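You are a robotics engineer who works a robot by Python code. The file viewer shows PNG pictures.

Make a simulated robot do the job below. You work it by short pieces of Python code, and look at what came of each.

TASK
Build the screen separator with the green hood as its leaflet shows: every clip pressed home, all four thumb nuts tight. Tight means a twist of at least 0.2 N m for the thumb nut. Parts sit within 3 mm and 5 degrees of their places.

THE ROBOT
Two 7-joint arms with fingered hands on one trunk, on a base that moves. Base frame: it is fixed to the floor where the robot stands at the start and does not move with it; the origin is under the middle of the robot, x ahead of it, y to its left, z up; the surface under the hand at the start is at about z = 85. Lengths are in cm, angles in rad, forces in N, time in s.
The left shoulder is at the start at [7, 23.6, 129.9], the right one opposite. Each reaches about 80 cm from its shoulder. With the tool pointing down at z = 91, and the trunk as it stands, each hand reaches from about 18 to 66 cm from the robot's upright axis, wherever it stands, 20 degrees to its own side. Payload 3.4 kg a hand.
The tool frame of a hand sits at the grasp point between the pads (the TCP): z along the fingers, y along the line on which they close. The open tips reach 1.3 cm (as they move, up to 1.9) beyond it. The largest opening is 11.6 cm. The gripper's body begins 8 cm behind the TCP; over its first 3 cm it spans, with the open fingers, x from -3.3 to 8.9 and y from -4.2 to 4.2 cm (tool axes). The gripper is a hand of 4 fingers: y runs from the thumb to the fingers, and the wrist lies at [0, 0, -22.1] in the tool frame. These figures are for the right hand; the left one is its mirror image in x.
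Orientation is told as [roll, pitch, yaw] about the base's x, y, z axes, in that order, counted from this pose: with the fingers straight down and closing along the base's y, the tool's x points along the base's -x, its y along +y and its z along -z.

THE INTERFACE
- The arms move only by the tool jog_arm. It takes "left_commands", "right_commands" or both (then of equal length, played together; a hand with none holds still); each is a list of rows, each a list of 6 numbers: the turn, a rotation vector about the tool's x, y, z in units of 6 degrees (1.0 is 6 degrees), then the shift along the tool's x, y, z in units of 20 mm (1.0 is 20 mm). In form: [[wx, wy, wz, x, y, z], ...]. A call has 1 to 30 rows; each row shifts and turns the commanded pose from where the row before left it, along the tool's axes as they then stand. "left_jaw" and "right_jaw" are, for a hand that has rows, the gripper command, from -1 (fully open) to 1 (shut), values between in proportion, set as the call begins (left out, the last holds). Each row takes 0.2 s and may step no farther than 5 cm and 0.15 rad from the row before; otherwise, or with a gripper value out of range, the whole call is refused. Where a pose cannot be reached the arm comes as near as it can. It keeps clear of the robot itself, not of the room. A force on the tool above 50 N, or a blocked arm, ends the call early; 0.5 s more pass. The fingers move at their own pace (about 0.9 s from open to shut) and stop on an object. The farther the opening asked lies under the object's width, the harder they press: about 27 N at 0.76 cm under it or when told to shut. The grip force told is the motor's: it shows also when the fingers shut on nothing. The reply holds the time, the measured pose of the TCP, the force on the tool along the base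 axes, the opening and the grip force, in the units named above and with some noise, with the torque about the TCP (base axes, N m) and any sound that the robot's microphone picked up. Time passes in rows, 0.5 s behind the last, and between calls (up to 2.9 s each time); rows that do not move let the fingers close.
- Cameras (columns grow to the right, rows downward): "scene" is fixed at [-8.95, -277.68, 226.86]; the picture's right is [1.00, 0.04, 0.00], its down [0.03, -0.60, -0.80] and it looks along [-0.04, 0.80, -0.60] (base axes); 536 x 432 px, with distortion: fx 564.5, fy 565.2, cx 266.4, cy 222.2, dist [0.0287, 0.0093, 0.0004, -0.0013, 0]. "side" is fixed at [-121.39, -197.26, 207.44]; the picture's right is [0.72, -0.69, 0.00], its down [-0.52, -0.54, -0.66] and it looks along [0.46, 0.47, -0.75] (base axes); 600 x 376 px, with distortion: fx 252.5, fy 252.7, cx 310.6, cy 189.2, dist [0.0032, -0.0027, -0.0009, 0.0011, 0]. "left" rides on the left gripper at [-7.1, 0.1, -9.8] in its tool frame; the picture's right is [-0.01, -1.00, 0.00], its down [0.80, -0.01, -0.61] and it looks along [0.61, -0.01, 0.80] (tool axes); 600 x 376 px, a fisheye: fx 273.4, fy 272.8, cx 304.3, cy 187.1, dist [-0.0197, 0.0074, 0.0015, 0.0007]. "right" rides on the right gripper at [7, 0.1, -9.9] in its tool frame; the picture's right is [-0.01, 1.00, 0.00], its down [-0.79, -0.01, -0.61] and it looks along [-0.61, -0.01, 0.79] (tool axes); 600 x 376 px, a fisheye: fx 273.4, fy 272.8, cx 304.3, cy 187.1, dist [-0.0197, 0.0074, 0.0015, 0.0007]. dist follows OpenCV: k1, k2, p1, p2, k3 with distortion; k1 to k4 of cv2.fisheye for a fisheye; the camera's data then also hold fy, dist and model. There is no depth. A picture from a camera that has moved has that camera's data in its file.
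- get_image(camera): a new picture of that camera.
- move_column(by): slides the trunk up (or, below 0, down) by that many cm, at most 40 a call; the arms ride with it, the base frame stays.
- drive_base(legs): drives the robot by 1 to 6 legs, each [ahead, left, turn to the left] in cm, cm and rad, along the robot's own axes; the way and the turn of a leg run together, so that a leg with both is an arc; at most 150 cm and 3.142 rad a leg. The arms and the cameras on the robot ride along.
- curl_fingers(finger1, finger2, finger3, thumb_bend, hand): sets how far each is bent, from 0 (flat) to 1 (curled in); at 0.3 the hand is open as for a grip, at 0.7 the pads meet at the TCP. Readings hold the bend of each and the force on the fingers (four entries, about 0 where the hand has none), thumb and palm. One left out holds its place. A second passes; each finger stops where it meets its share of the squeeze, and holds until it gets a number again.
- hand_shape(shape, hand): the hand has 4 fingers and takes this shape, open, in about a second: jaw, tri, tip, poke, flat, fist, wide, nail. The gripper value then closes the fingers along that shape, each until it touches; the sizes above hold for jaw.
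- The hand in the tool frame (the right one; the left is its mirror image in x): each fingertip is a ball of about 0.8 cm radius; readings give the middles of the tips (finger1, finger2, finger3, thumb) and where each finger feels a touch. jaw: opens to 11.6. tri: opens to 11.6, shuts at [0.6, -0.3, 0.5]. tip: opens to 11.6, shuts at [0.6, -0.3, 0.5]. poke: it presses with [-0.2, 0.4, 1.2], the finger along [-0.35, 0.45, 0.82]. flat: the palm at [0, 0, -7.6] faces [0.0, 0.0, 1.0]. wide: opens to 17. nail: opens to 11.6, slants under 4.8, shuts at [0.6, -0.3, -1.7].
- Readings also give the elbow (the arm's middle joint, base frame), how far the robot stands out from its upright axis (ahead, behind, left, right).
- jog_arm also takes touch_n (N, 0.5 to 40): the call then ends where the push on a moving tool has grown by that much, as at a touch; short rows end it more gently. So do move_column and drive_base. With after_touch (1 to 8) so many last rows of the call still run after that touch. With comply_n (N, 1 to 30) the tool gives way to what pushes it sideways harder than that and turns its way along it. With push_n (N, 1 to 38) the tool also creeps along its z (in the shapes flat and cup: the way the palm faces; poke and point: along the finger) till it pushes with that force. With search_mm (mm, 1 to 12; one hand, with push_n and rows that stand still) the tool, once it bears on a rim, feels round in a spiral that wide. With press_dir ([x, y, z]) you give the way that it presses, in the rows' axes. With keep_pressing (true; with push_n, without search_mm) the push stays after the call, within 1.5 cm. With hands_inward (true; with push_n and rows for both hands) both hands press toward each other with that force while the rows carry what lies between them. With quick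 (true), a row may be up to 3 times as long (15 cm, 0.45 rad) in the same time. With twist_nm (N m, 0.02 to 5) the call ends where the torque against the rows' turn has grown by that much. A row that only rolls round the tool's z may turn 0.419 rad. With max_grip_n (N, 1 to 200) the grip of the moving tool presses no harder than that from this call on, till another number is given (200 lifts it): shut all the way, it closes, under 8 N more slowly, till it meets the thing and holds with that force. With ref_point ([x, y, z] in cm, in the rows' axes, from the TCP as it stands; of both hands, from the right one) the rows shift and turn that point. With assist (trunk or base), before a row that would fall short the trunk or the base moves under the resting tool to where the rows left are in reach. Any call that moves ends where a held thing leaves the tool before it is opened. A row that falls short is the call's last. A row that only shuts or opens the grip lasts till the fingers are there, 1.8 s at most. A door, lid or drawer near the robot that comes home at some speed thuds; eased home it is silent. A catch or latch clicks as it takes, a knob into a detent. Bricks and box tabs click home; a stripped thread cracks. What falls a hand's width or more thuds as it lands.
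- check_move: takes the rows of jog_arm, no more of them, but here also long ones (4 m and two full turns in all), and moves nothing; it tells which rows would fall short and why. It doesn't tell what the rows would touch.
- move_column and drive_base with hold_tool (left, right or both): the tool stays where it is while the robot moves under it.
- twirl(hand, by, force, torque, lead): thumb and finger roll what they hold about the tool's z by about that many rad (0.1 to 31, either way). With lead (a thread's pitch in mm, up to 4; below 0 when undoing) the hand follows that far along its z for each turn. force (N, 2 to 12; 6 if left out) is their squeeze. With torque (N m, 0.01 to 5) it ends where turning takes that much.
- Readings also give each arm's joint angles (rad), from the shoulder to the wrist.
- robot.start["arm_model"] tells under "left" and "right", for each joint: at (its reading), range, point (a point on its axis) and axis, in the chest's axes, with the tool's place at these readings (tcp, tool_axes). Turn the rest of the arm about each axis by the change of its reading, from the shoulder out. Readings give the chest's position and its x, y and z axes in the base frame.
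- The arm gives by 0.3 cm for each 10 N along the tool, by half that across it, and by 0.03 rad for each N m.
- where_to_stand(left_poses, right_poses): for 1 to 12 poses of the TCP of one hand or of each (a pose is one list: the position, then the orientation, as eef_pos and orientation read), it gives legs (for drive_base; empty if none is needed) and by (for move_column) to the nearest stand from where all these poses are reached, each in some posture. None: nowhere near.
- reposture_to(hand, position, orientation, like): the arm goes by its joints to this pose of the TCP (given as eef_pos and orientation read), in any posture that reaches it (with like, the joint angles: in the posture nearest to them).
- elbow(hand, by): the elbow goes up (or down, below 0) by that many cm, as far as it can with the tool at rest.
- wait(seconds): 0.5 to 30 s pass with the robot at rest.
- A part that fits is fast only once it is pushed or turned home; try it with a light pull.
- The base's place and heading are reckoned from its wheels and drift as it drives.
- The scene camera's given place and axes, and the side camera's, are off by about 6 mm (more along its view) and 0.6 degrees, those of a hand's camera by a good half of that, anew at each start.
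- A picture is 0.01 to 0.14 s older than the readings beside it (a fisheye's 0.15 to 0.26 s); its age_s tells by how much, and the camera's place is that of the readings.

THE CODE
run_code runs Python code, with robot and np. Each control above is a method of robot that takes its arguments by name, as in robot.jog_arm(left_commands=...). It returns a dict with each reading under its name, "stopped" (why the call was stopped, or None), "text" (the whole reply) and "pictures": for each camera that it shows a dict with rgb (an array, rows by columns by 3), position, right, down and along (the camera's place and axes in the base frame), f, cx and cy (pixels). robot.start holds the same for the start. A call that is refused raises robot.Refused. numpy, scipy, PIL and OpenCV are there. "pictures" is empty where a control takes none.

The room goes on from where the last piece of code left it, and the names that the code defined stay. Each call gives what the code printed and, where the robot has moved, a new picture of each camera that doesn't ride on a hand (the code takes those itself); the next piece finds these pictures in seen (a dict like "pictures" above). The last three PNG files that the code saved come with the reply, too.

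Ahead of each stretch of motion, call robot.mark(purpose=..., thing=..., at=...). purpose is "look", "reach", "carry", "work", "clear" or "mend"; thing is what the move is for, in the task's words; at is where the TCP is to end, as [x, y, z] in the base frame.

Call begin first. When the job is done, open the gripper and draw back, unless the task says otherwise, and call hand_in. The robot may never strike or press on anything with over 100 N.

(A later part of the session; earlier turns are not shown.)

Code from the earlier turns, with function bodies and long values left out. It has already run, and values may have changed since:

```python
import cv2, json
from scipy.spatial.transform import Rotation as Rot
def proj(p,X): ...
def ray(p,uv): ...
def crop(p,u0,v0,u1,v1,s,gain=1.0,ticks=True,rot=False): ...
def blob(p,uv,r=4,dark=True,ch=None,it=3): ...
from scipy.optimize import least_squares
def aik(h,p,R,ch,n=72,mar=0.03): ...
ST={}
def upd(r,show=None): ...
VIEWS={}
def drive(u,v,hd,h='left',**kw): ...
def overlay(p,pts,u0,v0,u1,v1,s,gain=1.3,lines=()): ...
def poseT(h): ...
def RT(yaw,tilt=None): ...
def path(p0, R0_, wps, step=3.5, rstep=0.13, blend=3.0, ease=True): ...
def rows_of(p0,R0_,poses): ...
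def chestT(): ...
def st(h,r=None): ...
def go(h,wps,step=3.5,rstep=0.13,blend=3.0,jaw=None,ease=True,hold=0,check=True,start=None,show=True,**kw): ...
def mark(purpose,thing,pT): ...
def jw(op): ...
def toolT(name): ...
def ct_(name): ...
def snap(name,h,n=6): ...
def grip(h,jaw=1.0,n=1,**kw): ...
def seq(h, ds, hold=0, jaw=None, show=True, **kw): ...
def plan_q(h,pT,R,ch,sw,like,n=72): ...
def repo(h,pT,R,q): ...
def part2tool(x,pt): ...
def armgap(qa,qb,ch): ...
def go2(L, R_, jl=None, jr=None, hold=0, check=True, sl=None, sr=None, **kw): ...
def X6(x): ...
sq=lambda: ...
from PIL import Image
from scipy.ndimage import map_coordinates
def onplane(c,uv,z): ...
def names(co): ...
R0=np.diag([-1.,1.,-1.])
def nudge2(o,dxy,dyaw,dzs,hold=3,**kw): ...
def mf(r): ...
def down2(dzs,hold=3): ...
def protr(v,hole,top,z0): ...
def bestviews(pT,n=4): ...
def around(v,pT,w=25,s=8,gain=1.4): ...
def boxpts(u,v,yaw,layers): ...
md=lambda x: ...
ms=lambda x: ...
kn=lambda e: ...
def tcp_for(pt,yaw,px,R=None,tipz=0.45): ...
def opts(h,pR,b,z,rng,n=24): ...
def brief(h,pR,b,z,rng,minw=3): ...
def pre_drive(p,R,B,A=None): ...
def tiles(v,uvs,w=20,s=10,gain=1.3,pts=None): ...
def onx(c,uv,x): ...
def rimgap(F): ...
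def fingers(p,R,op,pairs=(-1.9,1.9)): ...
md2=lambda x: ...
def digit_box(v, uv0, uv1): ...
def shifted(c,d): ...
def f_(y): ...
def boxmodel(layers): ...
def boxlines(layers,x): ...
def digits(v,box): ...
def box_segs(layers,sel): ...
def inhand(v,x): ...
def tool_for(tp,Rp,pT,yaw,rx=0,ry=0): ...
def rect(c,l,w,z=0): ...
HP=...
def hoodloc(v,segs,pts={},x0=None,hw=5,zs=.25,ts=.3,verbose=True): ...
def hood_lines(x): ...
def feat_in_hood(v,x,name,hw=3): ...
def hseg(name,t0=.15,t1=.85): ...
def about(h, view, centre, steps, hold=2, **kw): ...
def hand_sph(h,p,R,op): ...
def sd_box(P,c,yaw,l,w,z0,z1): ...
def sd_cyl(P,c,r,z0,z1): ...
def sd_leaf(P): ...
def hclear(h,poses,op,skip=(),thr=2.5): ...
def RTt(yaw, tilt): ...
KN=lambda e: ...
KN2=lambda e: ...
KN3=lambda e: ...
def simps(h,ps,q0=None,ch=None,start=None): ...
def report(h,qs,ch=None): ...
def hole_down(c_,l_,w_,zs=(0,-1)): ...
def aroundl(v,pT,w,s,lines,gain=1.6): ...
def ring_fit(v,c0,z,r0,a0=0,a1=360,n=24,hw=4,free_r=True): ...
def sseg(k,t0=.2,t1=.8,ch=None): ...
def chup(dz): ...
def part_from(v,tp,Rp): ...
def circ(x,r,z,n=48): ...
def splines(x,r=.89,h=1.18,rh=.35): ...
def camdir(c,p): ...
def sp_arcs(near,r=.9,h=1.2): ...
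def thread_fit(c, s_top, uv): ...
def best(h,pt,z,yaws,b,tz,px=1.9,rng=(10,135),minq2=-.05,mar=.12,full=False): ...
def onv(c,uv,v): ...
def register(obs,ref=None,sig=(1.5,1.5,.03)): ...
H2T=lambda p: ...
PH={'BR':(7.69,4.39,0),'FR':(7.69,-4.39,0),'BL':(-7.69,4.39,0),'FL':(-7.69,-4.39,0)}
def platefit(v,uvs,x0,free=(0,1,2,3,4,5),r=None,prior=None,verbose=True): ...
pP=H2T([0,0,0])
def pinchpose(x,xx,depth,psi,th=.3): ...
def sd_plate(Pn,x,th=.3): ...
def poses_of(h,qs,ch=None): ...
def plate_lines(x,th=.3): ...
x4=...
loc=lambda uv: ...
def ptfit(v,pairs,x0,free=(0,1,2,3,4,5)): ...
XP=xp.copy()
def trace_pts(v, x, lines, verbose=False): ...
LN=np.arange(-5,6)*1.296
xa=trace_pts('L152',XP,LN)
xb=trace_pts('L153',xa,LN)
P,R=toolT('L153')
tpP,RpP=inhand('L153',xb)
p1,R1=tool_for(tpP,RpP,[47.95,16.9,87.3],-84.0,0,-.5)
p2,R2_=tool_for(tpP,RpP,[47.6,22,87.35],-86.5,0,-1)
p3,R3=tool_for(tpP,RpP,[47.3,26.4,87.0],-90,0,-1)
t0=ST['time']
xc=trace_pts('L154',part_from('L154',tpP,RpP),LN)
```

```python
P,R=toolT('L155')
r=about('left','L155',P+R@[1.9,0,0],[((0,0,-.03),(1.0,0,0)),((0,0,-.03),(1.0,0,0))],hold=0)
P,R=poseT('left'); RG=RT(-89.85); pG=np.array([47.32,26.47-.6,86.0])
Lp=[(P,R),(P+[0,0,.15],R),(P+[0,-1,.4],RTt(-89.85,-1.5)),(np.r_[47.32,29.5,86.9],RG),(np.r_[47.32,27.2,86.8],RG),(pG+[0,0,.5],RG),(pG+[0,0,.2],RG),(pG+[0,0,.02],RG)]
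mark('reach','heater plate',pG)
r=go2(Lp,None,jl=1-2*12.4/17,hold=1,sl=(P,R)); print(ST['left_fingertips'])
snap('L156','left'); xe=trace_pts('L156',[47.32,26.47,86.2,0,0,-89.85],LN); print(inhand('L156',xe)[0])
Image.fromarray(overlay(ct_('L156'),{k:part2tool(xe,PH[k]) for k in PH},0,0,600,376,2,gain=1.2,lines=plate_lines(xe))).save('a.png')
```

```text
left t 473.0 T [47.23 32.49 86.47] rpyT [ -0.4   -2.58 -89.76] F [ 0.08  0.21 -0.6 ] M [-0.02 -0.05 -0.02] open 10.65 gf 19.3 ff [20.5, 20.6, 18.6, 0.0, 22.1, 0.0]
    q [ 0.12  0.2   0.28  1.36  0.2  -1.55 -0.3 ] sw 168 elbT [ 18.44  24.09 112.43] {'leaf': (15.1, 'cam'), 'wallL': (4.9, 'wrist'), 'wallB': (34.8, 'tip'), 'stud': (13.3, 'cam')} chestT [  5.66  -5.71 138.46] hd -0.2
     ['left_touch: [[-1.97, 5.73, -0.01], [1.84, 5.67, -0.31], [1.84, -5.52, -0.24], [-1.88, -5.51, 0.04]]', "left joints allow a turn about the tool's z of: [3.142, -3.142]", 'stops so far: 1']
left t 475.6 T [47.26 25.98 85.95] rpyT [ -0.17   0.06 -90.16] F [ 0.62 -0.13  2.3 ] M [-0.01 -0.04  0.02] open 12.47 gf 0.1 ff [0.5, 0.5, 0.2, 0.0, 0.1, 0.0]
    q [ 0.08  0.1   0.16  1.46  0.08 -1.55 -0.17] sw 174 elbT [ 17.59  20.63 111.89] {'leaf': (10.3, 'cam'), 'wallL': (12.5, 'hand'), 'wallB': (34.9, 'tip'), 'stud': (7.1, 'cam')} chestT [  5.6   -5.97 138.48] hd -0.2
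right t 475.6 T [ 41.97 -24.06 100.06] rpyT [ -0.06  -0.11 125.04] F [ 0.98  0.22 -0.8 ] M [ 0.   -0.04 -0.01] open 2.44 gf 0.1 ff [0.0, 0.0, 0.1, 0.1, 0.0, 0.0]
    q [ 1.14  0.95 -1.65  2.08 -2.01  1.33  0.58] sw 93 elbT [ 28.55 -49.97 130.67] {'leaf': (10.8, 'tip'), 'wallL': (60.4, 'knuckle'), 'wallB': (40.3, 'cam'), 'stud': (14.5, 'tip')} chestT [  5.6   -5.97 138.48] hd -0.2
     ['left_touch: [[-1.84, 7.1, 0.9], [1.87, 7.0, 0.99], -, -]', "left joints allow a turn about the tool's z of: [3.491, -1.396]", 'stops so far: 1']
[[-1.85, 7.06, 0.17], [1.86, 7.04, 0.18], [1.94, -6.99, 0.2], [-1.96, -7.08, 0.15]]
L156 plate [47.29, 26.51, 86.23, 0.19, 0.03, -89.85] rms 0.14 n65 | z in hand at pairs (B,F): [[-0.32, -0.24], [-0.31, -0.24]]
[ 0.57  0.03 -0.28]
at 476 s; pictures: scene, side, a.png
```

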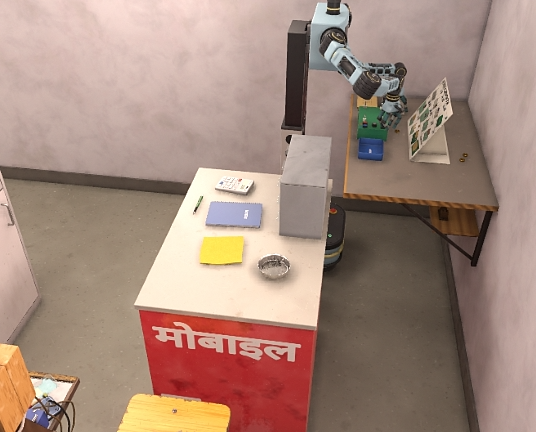

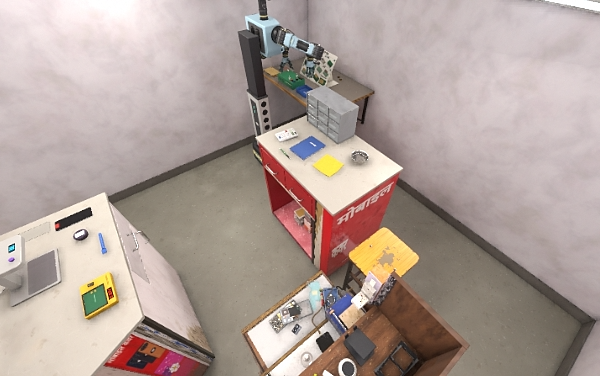

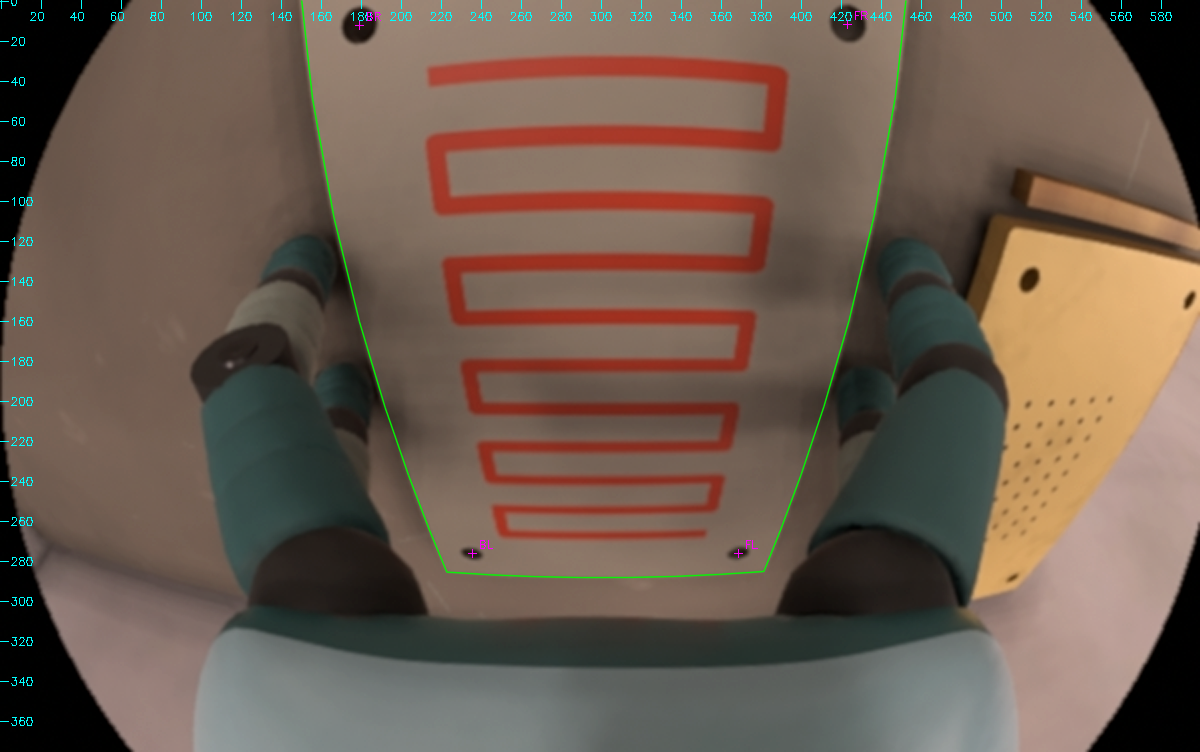

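```python
r=upd(robot.jog_arm(left_commands=[[0,0,0,0,0,-.02],[0,0,0,0,0,-.02]]+[[0]*6]*2,left_jaw=1-2*10.15/17,max_grip_n=27),'left'); print(ST['left_fingertips'])
snap('L157','left'); xe=trace_pts('L157',xe,LN)
mark('carry','heater plate',H2T([0,0,0])+[0,-.6,1.5])
r=upd(robot.move_column(by=4.2),'left'); print(ST['left_fingertips'])
snap('L158','left'); xe=trace_pts('L158',xe+[0,0,4,0,0,0],LN); print(inhand('L158',xe)[0])
```

```text
left t 477.0 T [47.24 25.98 86.15] rpyT [ -0.17   0.17 -90.16] F [-0.58  0.64  5.6 ] M [-0.02 -0.03  0.01] open 10.64 gf 17.3 ff [17.5, 17.2, 16.5, 0.0, 18.2, 0.0]
    q [ 0.08  0.1   0.16  1.46  0.08 -1.56 -0.17] sw 174 elbT [ 17.59  20.63 111.89] {'leaf': (10.4, 'cam'), 'wallL': (12.5, 'hand'), 'wallB': (34.8, 'tip'), 'stud': (7.2, 'cam')} chestT [  5.55  -5.98 138.48] hd -0.2
     ['left_mean force: [-0.13, 0.92, 4.4]', 'left_touch: [[-1.82, 5.67, -0.13], [1.91, 5.62, -0.1], [1.82, -5.57, -0.14], [-1.93, -5.5, -0.11]]', 'right_mean force: [0.39, -0.22, -0.06]', "left joints allow a turn about the tool's z of: [3.491, -1.396]", 'stops so far: 1']
[[-1.92, 6.11, 0.37], [1.9, 6.24, 0.39], [1.91, -6.17, 0.43], [-1.95, -6.1, 0.55]]
L157 plate [47.32, 26.5, 86.25, 0.13, 0.03, -89.73] rms 0.16 n65 | z in hand at pairs (B,F): [[-0.15, -0.1], [-0.14, -0.09]]
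left t 478.3 T [47.46 25.95 90.23] rpyT [ -0.34   0.11 -90.33] F [ 0.52 -0.14 -2.2 ] M [ 0.03  0.01 -0.03] open 10.62 gf 16.8 ff [18.7, 18.0, 16.8, 0.0, 20.0, 0.1]
    q [ 0.08  0.09  0.16  1.46  0.08 -1.56 -0.17] sw 174 elbT [ 17.19  20.6  116.07] {'leaf': (11.7, 'tip'), 'wallL': (12.4, 'hand'), 'wallB': (34.7, 'tip'), 'stud': (8.9, 'cam')} chestT [  5.71  -5.89 142.7 ] hd -0.2
     ['left_touch: [[-1.9, 5.64, -0.11], [2.01, 5.64, -0.04], [1.91, -5.56, -0.05], [-1.87, -5.45, -0.12]]', 'stops so far: 1']
[[-1.92, 6.11, 0.37], [1.9, 6.24, 0.39], [1.9, -6.11, 0.55], [-1.95, -6.1, 0.55]]
L158 plate [47.47, 26.53, 90.24, -0.14, -0.37, -89.83] rms 0.10 n65 | z in hand at pairs (B,F): [[-0.1, -0.06], [-0.07, -0.03]]
[ 0.62  0.06 -0.06]
at 478 s; pictures: scene, side
```

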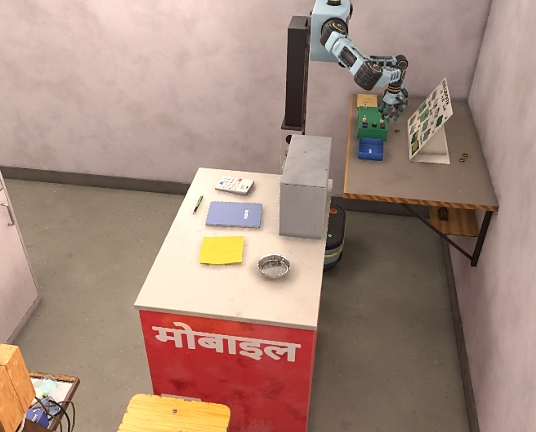

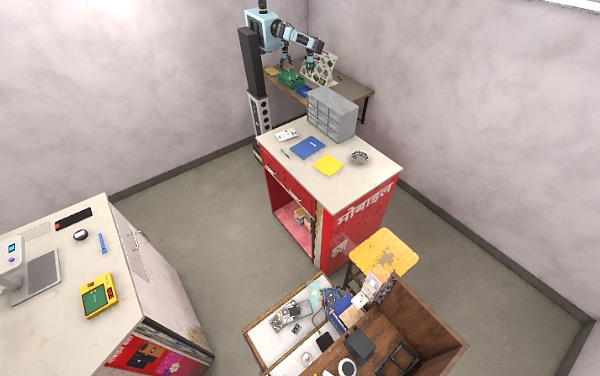

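```python
P,R=toolT('L158'); tpP,RpP=inhand('L158',xe)
pW,RW=tool_for(tpP,RpP,pP+[0,-.05,3.69+.3+.9],-89.55); print(pW,Rot.from_matrix(RW@R0.T).as_euler('xyz',degrees=True))
wl=[(np.r_[P[:2]+[-1.5,-1],99.0],R),(np.r_[pW[:2]+[.5,1],99.0],RW),(pW,RW)]
Lp=path(P,R,wl,step=2.6,blend=2.5); ql=simps('left',Lp,start=(P,R)); report('left',ql); print(len(Lp),np.array(ql)[:,5].round(2), min(armgap(q,np.array(ST['right_joint angles']),chestT()) for q in ql))
r=go('left',wl,step=2.6,blend=2.5,hold=2,start=(P,R))
snap('L159','left'); c=ct_('L159'); P,R=toolT('L159'); xe=trace_pts('L159',part_from('L159',tpP,RpP),LN)
pts={k:H2T(HP[k]) for k in ('sBRt','sFRt','sBLt','sFLt')}
print({k:proj(c,p).round(1).tolist() for k,p in pts.items()})
Image.fromarray(c['rgb']).resize((1200,752)).save('a.png')
Image.fromarray(np.hstack([overlay(c,pts,160,0,205,35,13,gain=1.6),overlay(c,pts,398,0,443,35,13,gain=1.6)])).save('c.png')
```

```text
[35.41  1.89 96.85] [ -0.21   0.44 -90.01]
left [-0.33, -0.2, -0.41, 1.99, -0.32, -1.75, 0.28] sw -157 {'wallL': (12.6, 'hand'), 'leaf': (10.5, 'tip')} margin 0.14 j6 minq2 -0.20 minq4 1.52
15 [-1.6  -1.69 -1.77 -1.83 -1.86 -1.87 -1.87 -1.87 -1.86 -1.86 -1.85 -1.84 -1.82 -1.79 -1.75] (12.0, 'cam', 'knuckle')
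left t 482.0 T [35.3   1.86 96.83] rpyT [ -0.23   0.63 -89.65] F [-0.16 -0.32 -2.3 ] M [-0.04  0.02 -0.03] open 10.62 gf 17.4 ff [17.8, 17.3, 16.3, 0.0, 18.8, 0.0]
    q [-0.31 -0.15 -0.43  1.98 -0.27 -1.76  0.34] sw -160 elbT [  6.55  12.62 116.48] {'leaf': (14.7, 'tip'), 'wallL': (19.4, 'upper'), 'wallB': (46.8, 'tip'), 'stud': (4.7, 'tip')} chestT [  5.53  -6.02 142.68] hd -0.2
     ['left_mean force: [0.44, -0.35, -2.49]', 'left_touch: [[-1.98, 5.73, 0.03], [1.94, 5.73, 0.02], [1.87, -5.41, -0.05], [-1.92, -5.52, 0.06]]', 'right_mean force: [-0.19, -0.11, 0.17]', "left joints allow a turn about the tool's z of: [4.887, 0.0]", 'stops so far: 1']
L159 plate [35.44, 2.5, 96.83, 0.03, -0.33, -89.19] rms 0.11 n65 | z in hand at pairs (B,F): [[-0.04, -0.01], [0.02, 0.05]]
{'sBRt': [191.8, 13.3], 'sFRt': [409.7, 13.1], 'sBLt': [237.9, 259.5], 'sFLt': [363.8, 260.1]}
at 482 s; pictures: scene, side, a.png, c.png
```

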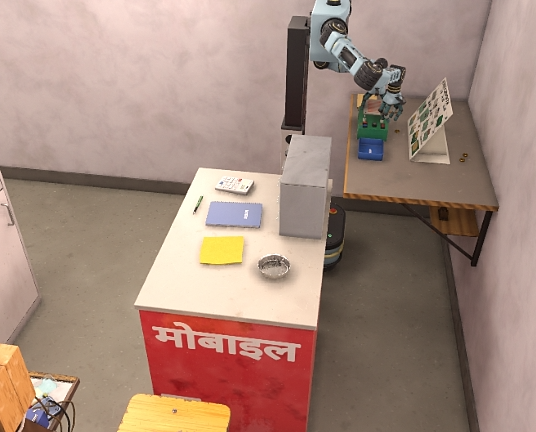

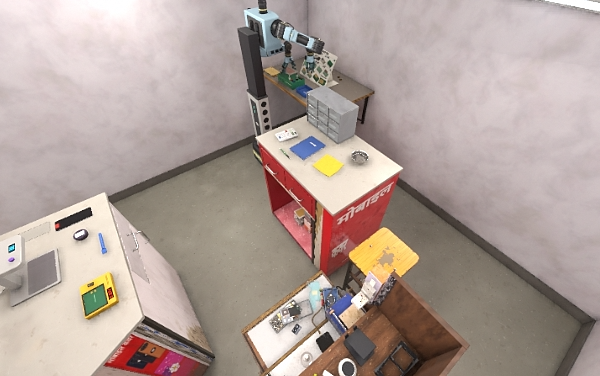

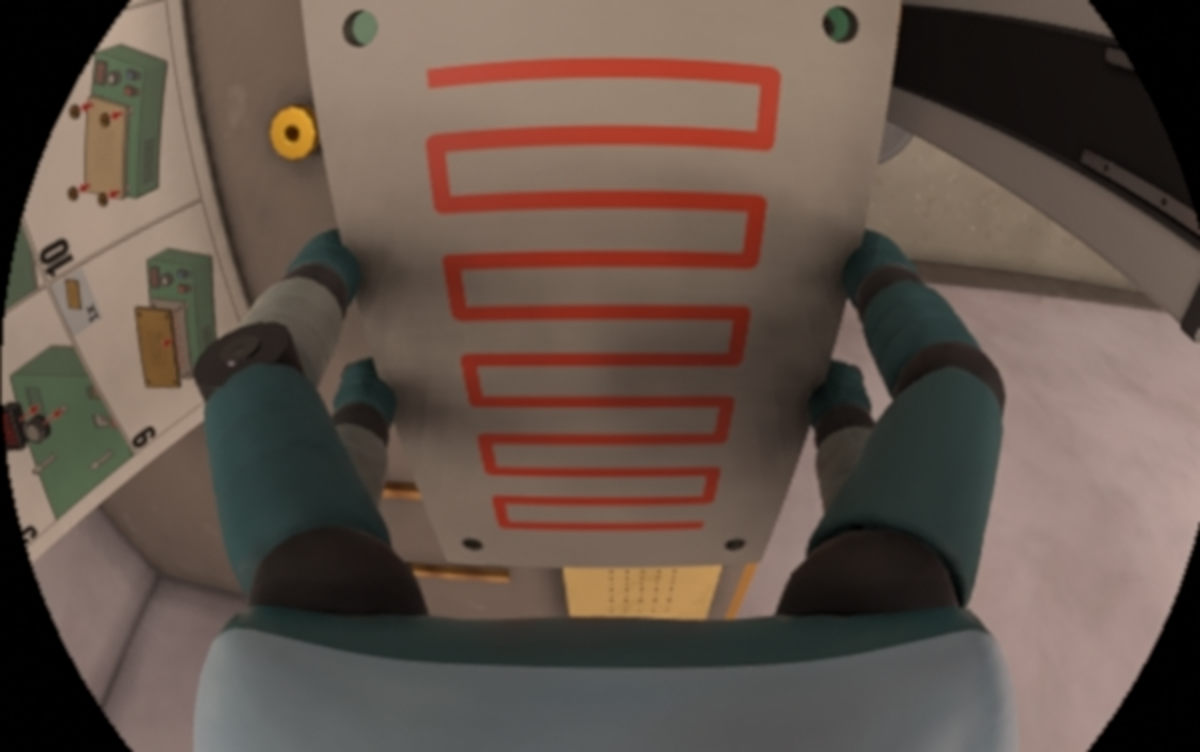

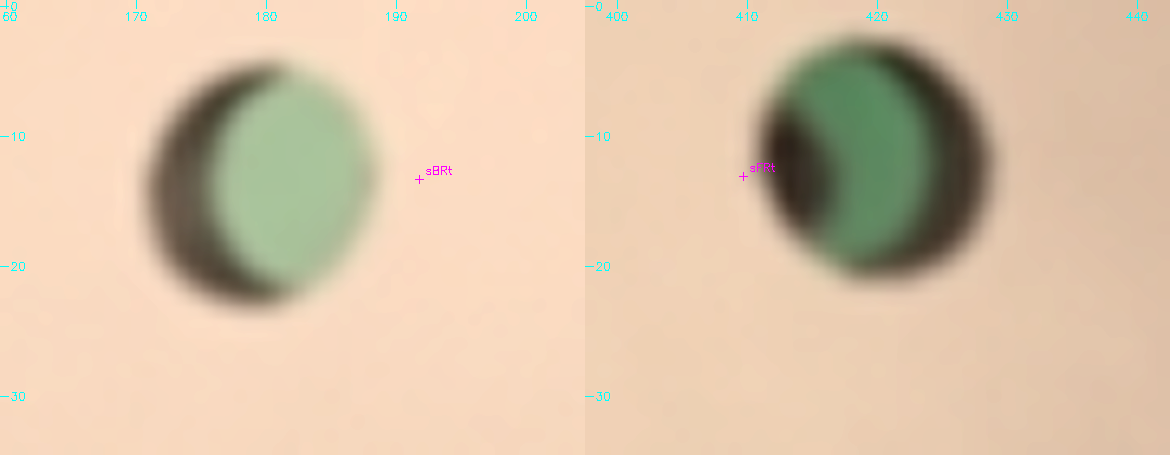

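```python
print({k:(H2T(HP['s'+k+'t'])-part2tool(xe,PH[k])).round(2).tolist() for k in PH})
r=about('left','L159',xe[:3],[((-.05,.04,-.3),(0,0,-.2)),((-.02,0,-.25),(0,0,-.12))],hold=2)
snap('L160','left'); c=ct_('L160'); P,R=toolT('L160'); xe=trace_pts('L160',part_from('L160',tpP,RpP),LN)
print({k:(H2T(HP['s'+k+'t'])-part2tool(xe,PH[k])).round(2).tolist() for k in PH})
print({k:proj(c,p).round(1).tolist() for k,p in pts.items()})
Image.fromarray(np.hstack([overlay(c,pts,160,0,205,35,13,gain=1.6),overlay(c,pts,398,0,443,35,13,gain=1.6)])).save('c.png')
Image.fromarray(np.hstack([overlay(c,pts,222,260,252,285,19,gain=1.8),overlay(c,pts,352,260,382,285,19,gain=1.8)])).save('b.png')
```

```text
{'BR': [-0.03, 0.06, -1.16], 'FR': [-0.05, 0.09, -1.15], 'BL': [0.03, 0.03, -1.07], 'FL': [0.04, 0.08, -1.06]}
left t 482.9 T [35.41  1.8  96.25] rpyT [ -0.06   0.63 -90.22] F [-0.05 -0.41 -1.6 ] M [0.   0.   0.03] open 10.62 gf 16.9 ff [17.8, 17.2, 16.0, 0.0, 19.1, 0.0]
    q [-0.31 -0.15 -0.43  1.97 -0.27 -1.74  0.33] sw -160 elbT [  6.63  12.49 115.99] {'leaf': (14.5, 'tip'), 'wallL': (19.4, 'upper'), 'wallB': (46.9, 'tip'), 'stud': (4.6, 'tip')} chestT [  5.53  -6.03 142.68] hd -0.2
     ['left_mean force: [0.14, 0.15, -1.92]', 'left_touch: [[-1.9, 5.73, -0.03], [1.9, 5.67, -0.04], [1.91, -5.49, 0.06], [-1.88, -5.51, 0.08]]', 'right_mean force: [-0.44, 0.35, 0.0]', "left joints allow a turn about the tool's z of: [4.887, 0.0]", 'stops so far: 1']
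L160 plate [35.42, 2.47, 96.24, -0.04, -0.24, -89.68] rms 0.12 n65 | z in hand at pairs (B,F): [[-0.04, -0.01], [0.02, 0.05]]
{'BR': [0.06, 0.13, -0.54], 'FR': [0.04, 0.09, -0.55], 'BL': [-0.0, 0.1, -0.48], 'FL': [0.01, 0.07, -0.49]}
{'sBRt': [184.2, 16.2], 'sFRt': [412.9, 13.4], 'sBLt': [237.3, 266.9], 'sFLt': [365.6, 266.7]}
at 483 s; pictures: scene, side, c.png, b.png
```

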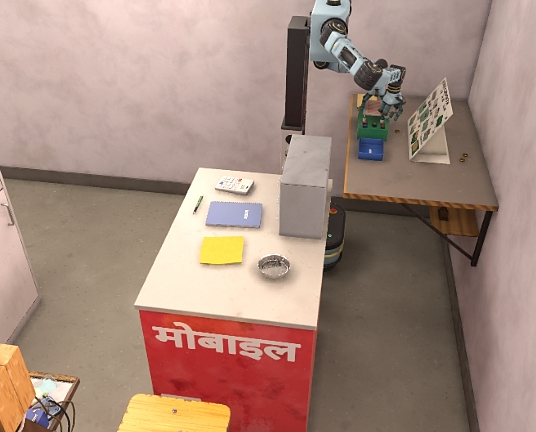

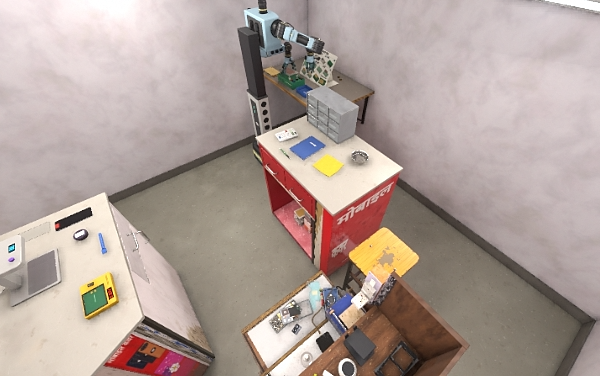

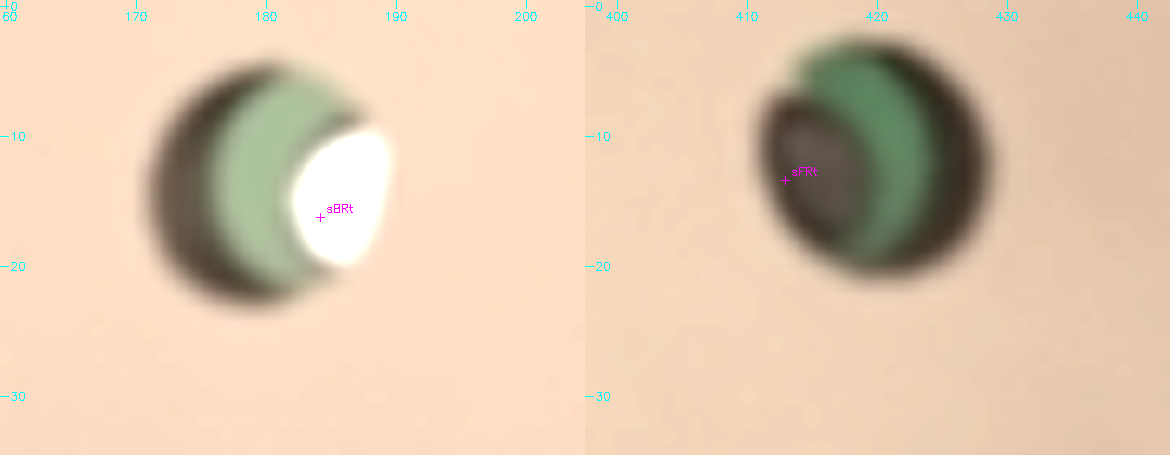

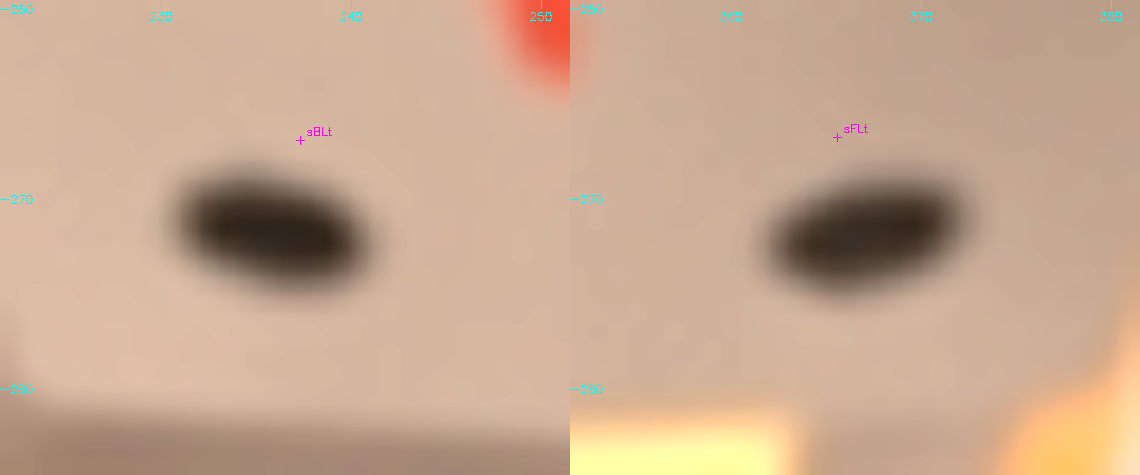

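```python
def through(v,hB,hF,sB,sF,ztop):
    cc=ct_(v); HB_,HF_=onplane(cc,hB,ztop),onplane(cc,hF,ztop); w=np.linalg.norm(HB_-HF_)
    zs=np.linspace(ztop-2,ztop+1,301); z=zs[np.argmin([abs(np.linalg.norm(onplane(cc,sB,z)-onplane(cc,sF,z))-w) for z in zs])]
    SB,SF=onplane(cc,sB,z),onplane(cc,sF,z); a=lambda d:np.degrees(np.arctan2(d[1],d[0]))
    print('hole span %.2f, studs %.2f below top'%(w,ztop-z),'offset',((SB+SF-HB_-HF_)/2)[:2].round(3),'turn %.2f'%(a(SB-SF)-a(HB_-HF_)),'stud line %.2f'%a(SB-SF))
through('L160',(179.7,13.8),(419.9,11.8),(188.4,15.3),(412.9,13.6),96.25)
```

```text
hole span 8.81, studs 0.77 below top offset [-0.03  0.11] turn 0.04 stud line 0.46
at 483 s; pictures: none, as the robot has not moved
```

```python
r=seq('left',[(-.03,.11,-.03),(0,0,-.1),(0,0,-.15),(0,0,-.15),(0,0,-.2),(0,0,-.3)]+[(0,0,-.4)]*4+[(0,0,-.25),(0,0,-.15),(0,0,-.15),(0,0,-.15),(0,0,-.15)],hold=1,touch_n=4)
snap('L161','left'); c=ct_('L161'); P,R=toolT('L161'); xe=trace_pts('L161',part_from('L161',tpP,RpP),LN)
Image.fromarray(c['rgb']).resize((1200,752)).save('a.png')
Image.fromarray(np.hstack([crop(c,160,0,205,35,13,1.6),crop(c,398,0,443,35,13,1.6)])).save('c.png')
```

```text
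left t 485.7 T [35.34  1.94 93.92] rpyT [ -0.06   0.74 -90.22] F [-0.42  0.15 -3.  ] M [-0.02 -0.01  0.  ] open 10.38 gf 15.6 ff [16.2, 15.7, 15.6, 0.0, 16.4, 0.0]
    q [-0.31 -0.14 -0.41  1.9  -0.26 -1.67  0.34] sw -160 elbT [  6.7   12.69 116.31] {'leaf': (13.3, 'tip'), 'wallL': (19.4, 'upper'), 'wallB': (46.8, 'tip'), 'stud': (4.4, 'knuckle')} chestT [  5.56  -6.02 142.67] hd -0.2
    STOPPED: stopped in row 11 (left hand): the force on the tool changed by as much as was asked; the commanded pose now lies on the row's line, as far along as the tool got
     ['left_touch: [[-1.85, 5.57, -0.08], [1.84, 5.56, -0.1], [1.95, -5.58, 0.02], [-1.89, -5.52, 0.02]]', "left joints allow a turn about the tool's z of: [4.887, 0.0]", 'stops so far: 1', "stopped in row 11 (left hand): the force on the tool changed by as much as was asked; the commanded pose now lies on the row's line, as far along as the tool got"]
L161 plate [35.36, 2.53, 94.02, -0.2, -0.15, -89.89] rms 0.15 n65 | z in hand at pairs (B,F): [[-0.12, -0.13], [-0.06, -0.08]]
at 486 s; pictures: scene, side, a.png, c.png
```

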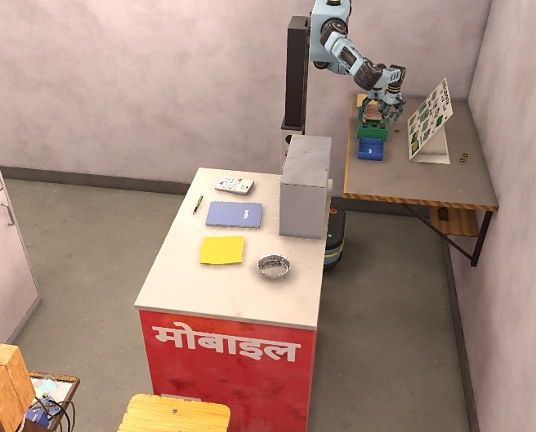

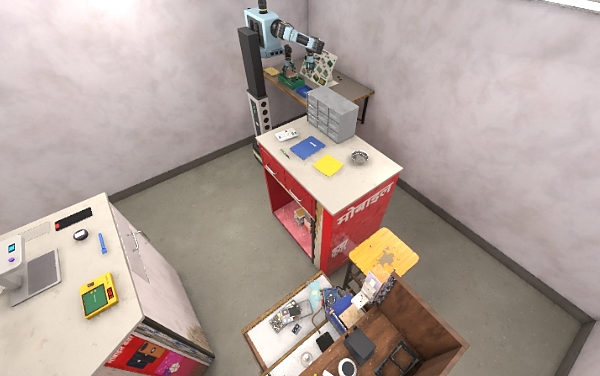

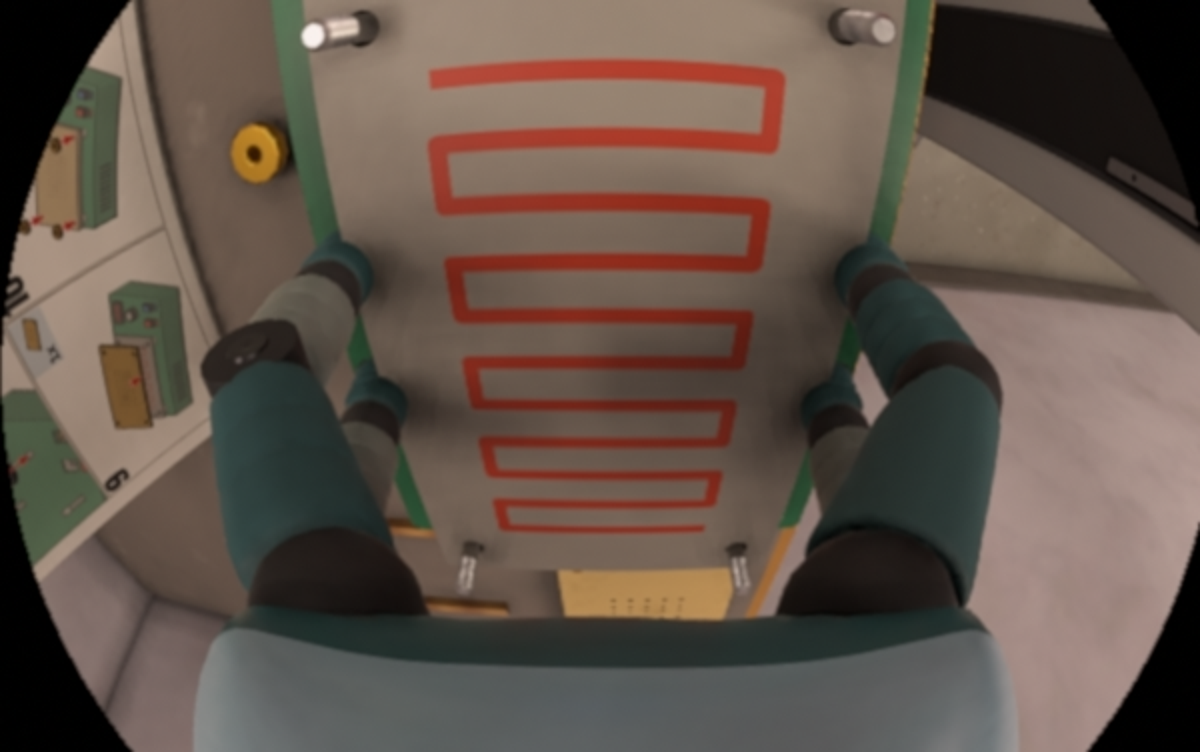

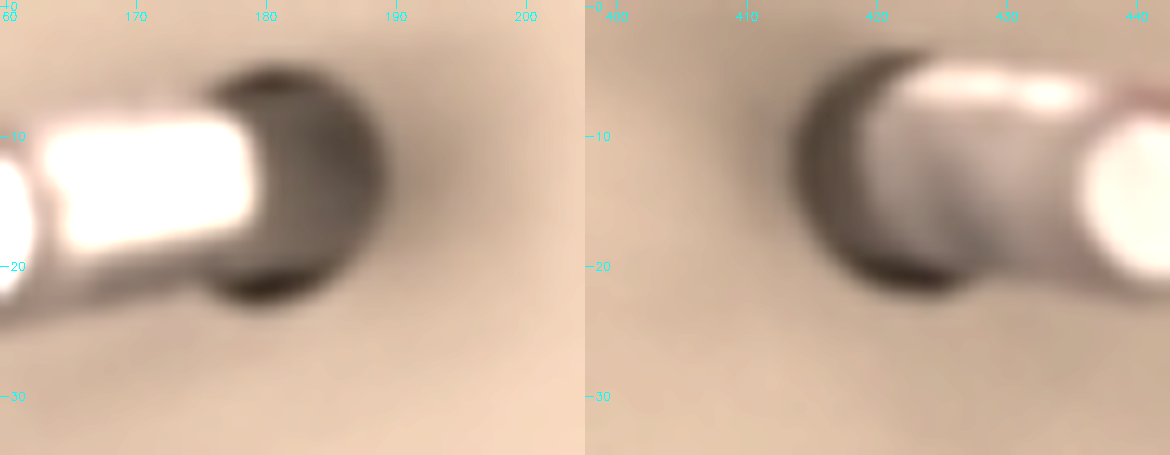

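```python
import inspect
print(poseT('left'), poseT('right'))
snap('L162','left')
```

```text
(array([35.34,  1.94, 93.92]), array([[ 0.  ,  1.  , -0.  ],
       [ 1.  , -0.  ,  0.01],
       [ 0.01, -0.  , -1.  ]])) (array([ 42.13, -24.13, 104.11]), array([[ 0.57, -0.82, -0.  ],
       [-0.82, -0.57,  0.  ],
       [-0.  , -0.  , -1.  ]]))
at 486 s; pictures: none, as the robot has not moved
```

```python
import dis
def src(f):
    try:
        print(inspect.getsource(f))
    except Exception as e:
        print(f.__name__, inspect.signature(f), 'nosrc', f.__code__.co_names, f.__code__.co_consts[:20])
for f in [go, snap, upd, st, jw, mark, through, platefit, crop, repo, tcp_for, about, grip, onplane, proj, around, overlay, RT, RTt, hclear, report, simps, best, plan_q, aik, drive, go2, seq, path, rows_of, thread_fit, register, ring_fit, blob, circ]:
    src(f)
```

```text
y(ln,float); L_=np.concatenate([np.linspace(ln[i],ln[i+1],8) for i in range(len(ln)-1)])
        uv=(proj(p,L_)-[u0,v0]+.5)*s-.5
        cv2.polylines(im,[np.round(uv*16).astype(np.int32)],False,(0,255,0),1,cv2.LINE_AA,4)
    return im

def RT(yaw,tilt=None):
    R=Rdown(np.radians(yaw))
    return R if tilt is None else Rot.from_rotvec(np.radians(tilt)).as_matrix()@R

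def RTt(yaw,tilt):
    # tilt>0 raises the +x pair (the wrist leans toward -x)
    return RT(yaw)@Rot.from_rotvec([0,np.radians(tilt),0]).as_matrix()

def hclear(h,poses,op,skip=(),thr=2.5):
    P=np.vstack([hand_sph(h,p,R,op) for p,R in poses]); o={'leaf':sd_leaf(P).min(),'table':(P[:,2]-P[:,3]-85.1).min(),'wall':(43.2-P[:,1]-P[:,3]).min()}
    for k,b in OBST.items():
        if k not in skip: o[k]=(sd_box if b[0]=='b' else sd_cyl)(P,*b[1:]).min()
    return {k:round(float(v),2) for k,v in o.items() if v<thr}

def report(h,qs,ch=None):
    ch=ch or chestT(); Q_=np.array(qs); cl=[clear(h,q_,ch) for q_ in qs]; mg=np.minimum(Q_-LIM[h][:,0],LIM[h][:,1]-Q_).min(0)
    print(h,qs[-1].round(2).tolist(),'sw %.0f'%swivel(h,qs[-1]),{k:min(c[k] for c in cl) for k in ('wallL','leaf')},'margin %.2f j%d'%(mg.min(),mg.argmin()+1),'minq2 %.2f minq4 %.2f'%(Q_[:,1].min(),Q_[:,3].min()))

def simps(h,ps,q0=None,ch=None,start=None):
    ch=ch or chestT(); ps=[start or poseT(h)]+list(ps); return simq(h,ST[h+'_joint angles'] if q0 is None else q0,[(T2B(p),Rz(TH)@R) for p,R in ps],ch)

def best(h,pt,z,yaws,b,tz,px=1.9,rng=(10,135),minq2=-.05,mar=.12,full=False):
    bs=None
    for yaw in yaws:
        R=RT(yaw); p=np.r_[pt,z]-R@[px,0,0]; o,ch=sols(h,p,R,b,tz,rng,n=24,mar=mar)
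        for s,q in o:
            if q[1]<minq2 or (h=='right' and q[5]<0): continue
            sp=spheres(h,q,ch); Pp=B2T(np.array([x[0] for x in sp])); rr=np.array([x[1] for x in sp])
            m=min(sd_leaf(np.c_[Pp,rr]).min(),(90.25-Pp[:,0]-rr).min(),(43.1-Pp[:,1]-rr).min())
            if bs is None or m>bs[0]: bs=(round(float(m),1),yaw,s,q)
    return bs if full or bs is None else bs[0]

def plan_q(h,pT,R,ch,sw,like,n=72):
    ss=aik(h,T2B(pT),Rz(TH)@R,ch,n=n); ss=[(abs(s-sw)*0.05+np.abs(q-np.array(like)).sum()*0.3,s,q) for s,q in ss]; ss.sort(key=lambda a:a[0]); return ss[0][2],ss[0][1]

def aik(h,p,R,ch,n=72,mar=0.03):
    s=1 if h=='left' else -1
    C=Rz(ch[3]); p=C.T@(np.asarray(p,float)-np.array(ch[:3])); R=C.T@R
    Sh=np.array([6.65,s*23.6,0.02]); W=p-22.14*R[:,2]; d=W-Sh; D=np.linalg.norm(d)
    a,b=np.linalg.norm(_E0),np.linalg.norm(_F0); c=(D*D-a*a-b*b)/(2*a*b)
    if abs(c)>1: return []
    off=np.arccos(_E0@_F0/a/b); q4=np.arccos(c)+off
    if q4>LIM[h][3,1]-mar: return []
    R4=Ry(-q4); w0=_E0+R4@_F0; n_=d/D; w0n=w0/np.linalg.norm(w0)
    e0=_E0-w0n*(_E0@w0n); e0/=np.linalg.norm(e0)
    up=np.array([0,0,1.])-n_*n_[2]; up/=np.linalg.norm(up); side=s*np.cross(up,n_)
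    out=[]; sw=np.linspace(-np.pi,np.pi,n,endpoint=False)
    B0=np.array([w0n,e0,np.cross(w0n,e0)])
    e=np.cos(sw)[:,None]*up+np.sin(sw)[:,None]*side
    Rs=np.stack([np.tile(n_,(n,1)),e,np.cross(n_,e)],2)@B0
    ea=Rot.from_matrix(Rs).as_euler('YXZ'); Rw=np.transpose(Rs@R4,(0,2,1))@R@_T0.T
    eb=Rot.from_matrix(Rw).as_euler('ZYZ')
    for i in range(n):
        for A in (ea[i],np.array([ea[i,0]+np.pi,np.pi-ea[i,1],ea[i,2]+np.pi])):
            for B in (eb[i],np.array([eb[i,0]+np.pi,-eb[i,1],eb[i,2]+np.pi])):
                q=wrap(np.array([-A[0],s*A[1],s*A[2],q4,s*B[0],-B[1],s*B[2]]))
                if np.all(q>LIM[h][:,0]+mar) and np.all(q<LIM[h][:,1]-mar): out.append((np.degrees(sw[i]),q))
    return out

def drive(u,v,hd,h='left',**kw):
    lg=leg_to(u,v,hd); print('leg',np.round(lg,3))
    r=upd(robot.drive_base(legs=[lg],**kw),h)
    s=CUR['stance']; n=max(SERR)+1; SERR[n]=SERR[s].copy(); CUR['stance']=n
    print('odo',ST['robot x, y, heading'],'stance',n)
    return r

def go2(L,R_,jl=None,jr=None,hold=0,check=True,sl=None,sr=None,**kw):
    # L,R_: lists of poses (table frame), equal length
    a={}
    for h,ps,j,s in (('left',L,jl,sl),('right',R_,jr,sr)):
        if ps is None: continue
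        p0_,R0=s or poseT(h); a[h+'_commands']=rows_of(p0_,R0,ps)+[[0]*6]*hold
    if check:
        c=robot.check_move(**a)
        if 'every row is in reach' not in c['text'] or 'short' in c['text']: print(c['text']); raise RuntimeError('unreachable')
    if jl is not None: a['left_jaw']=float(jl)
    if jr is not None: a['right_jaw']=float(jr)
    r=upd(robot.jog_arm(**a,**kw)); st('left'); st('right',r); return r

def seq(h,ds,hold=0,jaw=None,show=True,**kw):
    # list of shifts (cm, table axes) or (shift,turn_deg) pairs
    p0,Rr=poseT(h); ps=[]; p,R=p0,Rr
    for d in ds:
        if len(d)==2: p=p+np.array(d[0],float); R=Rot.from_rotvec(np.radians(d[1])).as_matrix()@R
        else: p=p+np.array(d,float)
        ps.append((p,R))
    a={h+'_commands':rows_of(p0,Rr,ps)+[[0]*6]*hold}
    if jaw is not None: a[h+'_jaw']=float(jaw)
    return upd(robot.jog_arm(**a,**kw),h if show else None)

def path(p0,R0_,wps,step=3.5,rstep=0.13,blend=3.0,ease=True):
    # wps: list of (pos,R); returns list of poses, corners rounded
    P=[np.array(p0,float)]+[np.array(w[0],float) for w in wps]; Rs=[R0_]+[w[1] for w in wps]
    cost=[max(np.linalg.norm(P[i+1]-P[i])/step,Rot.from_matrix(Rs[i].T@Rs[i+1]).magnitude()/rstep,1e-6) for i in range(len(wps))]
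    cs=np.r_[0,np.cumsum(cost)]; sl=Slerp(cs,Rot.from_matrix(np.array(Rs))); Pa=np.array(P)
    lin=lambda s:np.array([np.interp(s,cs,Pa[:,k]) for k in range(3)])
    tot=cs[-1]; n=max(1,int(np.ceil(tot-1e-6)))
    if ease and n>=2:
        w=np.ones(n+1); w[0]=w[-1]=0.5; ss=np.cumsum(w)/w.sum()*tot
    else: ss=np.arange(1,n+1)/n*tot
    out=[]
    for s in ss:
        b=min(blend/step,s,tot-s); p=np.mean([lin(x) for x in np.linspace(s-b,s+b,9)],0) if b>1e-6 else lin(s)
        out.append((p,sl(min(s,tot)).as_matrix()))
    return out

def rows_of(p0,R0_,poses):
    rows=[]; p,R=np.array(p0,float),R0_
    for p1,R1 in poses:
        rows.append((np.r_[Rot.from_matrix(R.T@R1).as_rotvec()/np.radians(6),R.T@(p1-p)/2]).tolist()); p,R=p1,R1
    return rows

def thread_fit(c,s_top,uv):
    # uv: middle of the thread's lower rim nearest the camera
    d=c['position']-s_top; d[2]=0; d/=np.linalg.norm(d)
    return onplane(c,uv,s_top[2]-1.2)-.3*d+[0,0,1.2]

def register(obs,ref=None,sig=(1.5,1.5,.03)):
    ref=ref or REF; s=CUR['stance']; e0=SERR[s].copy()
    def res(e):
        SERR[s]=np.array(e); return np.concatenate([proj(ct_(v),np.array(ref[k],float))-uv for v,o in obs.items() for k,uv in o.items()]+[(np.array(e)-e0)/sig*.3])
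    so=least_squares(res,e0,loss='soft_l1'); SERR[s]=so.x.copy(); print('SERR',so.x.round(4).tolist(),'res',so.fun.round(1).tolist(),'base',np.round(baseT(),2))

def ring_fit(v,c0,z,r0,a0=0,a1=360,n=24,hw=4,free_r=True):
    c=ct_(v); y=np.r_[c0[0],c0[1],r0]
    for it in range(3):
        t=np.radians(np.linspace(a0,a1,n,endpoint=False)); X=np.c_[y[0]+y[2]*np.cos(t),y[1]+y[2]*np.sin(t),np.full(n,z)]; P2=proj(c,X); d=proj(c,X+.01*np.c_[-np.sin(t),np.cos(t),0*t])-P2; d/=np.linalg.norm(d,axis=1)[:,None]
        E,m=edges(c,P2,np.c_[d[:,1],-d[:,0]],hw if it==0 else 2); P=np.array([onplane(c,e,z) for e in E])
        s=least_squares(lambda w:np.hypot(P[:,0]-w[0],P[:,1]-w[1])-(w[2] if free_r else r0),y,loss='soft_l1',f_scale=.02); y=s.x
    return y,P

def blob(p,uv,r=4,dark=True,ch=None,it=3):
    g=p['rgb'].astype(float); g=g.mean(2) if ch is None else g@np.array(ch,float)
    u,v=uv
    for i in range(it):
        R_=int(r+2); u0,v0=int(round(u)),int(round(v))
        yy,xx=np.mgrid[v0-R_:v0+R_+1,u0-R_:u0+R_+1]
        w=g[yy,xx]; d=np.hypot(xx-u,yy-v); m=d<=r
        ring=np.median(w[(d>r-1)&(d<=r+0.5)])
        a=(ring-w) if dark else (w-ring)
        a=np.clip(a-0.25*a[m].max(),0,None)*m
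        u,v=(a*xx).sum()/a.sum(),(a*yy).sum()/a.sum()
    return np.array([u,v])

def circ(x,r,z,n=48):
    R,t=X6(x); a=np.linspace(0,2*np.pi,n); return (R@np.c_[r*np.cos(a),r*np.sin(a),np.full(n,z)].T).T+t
at 486 s; pictures: none, as the robot has not moved
```

```python
from PIL import Image
p=VIEWS['L162']['p']
Image.fromarray(crop(p,0,0,600,376,2,1.2)).save('/tmp/a.png')
sc=robot.get_image(camera='scene')['pictures']['scene']
print(sc['rgb'].shape)
Image.fromarray(cv2.resize(sc['rgb'],None,fx=2,fy=2,interpolation=cv2.INTER_CUBIC)).save('/tmp/b.png')
snap('R163','right')
Image.fromarray(crop(VIEWS['R163']['p'],0,0,600,376,2,1.2)).save('/tmp/c.png')
st('left');st('right')
```

```text
(432, 536, 3)
left t 485.7 T [35.34  1.94 93.92] rpyT [ -0.06   0.74 -90.22] F [-0.42  0.15 -3.  ] M [-0.02 -0.01  0.  ] open 10.38 gf 15.6 ff [16.2, 15.7, 15.6, 0.0, 16.4, 0.0]
    q [-0.31 -0.14 -0.41  1.9  -0.26 -1.67  0.34] sw -160 elbT [  6.7   12.69 116.31] {'leaf': (13.3, 'tip'), 'wallL': (19.4, 'upper'), 'wallB': (46.8, 'tip'), 'stud': (4.4, 'knuckle')} chestT [  5.56  -6.02 142.67] hd -0.2
right t 485.7 T [ 42.13 -24.13 104.11] rpyT [ -0.06  -0.17 125.04] F [-0.05 -0.41  0.4 ] M [ 0.01 -0.05  0.05] open 2.44 gf 0.1 ff [0.0, 0.0, 0.0, 0.1, 0.0, 0.0]
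    q [ 1.13  0.95 -1.64  2.08 -2.01  1.33  0.58] sw 93 elbT [ 28.66 -50.53 134.76] {'leaf': (13.0, 'tip'), 'wallL': (60.4, 'knuckle'), 'wallB': (40.3, 'cam'), 'stud': (16.1, 'tip')} chestT [  5.56  -6.02 142.67] hd -0.2
at 486 s; pictures: a.png, b.png, c.png
```

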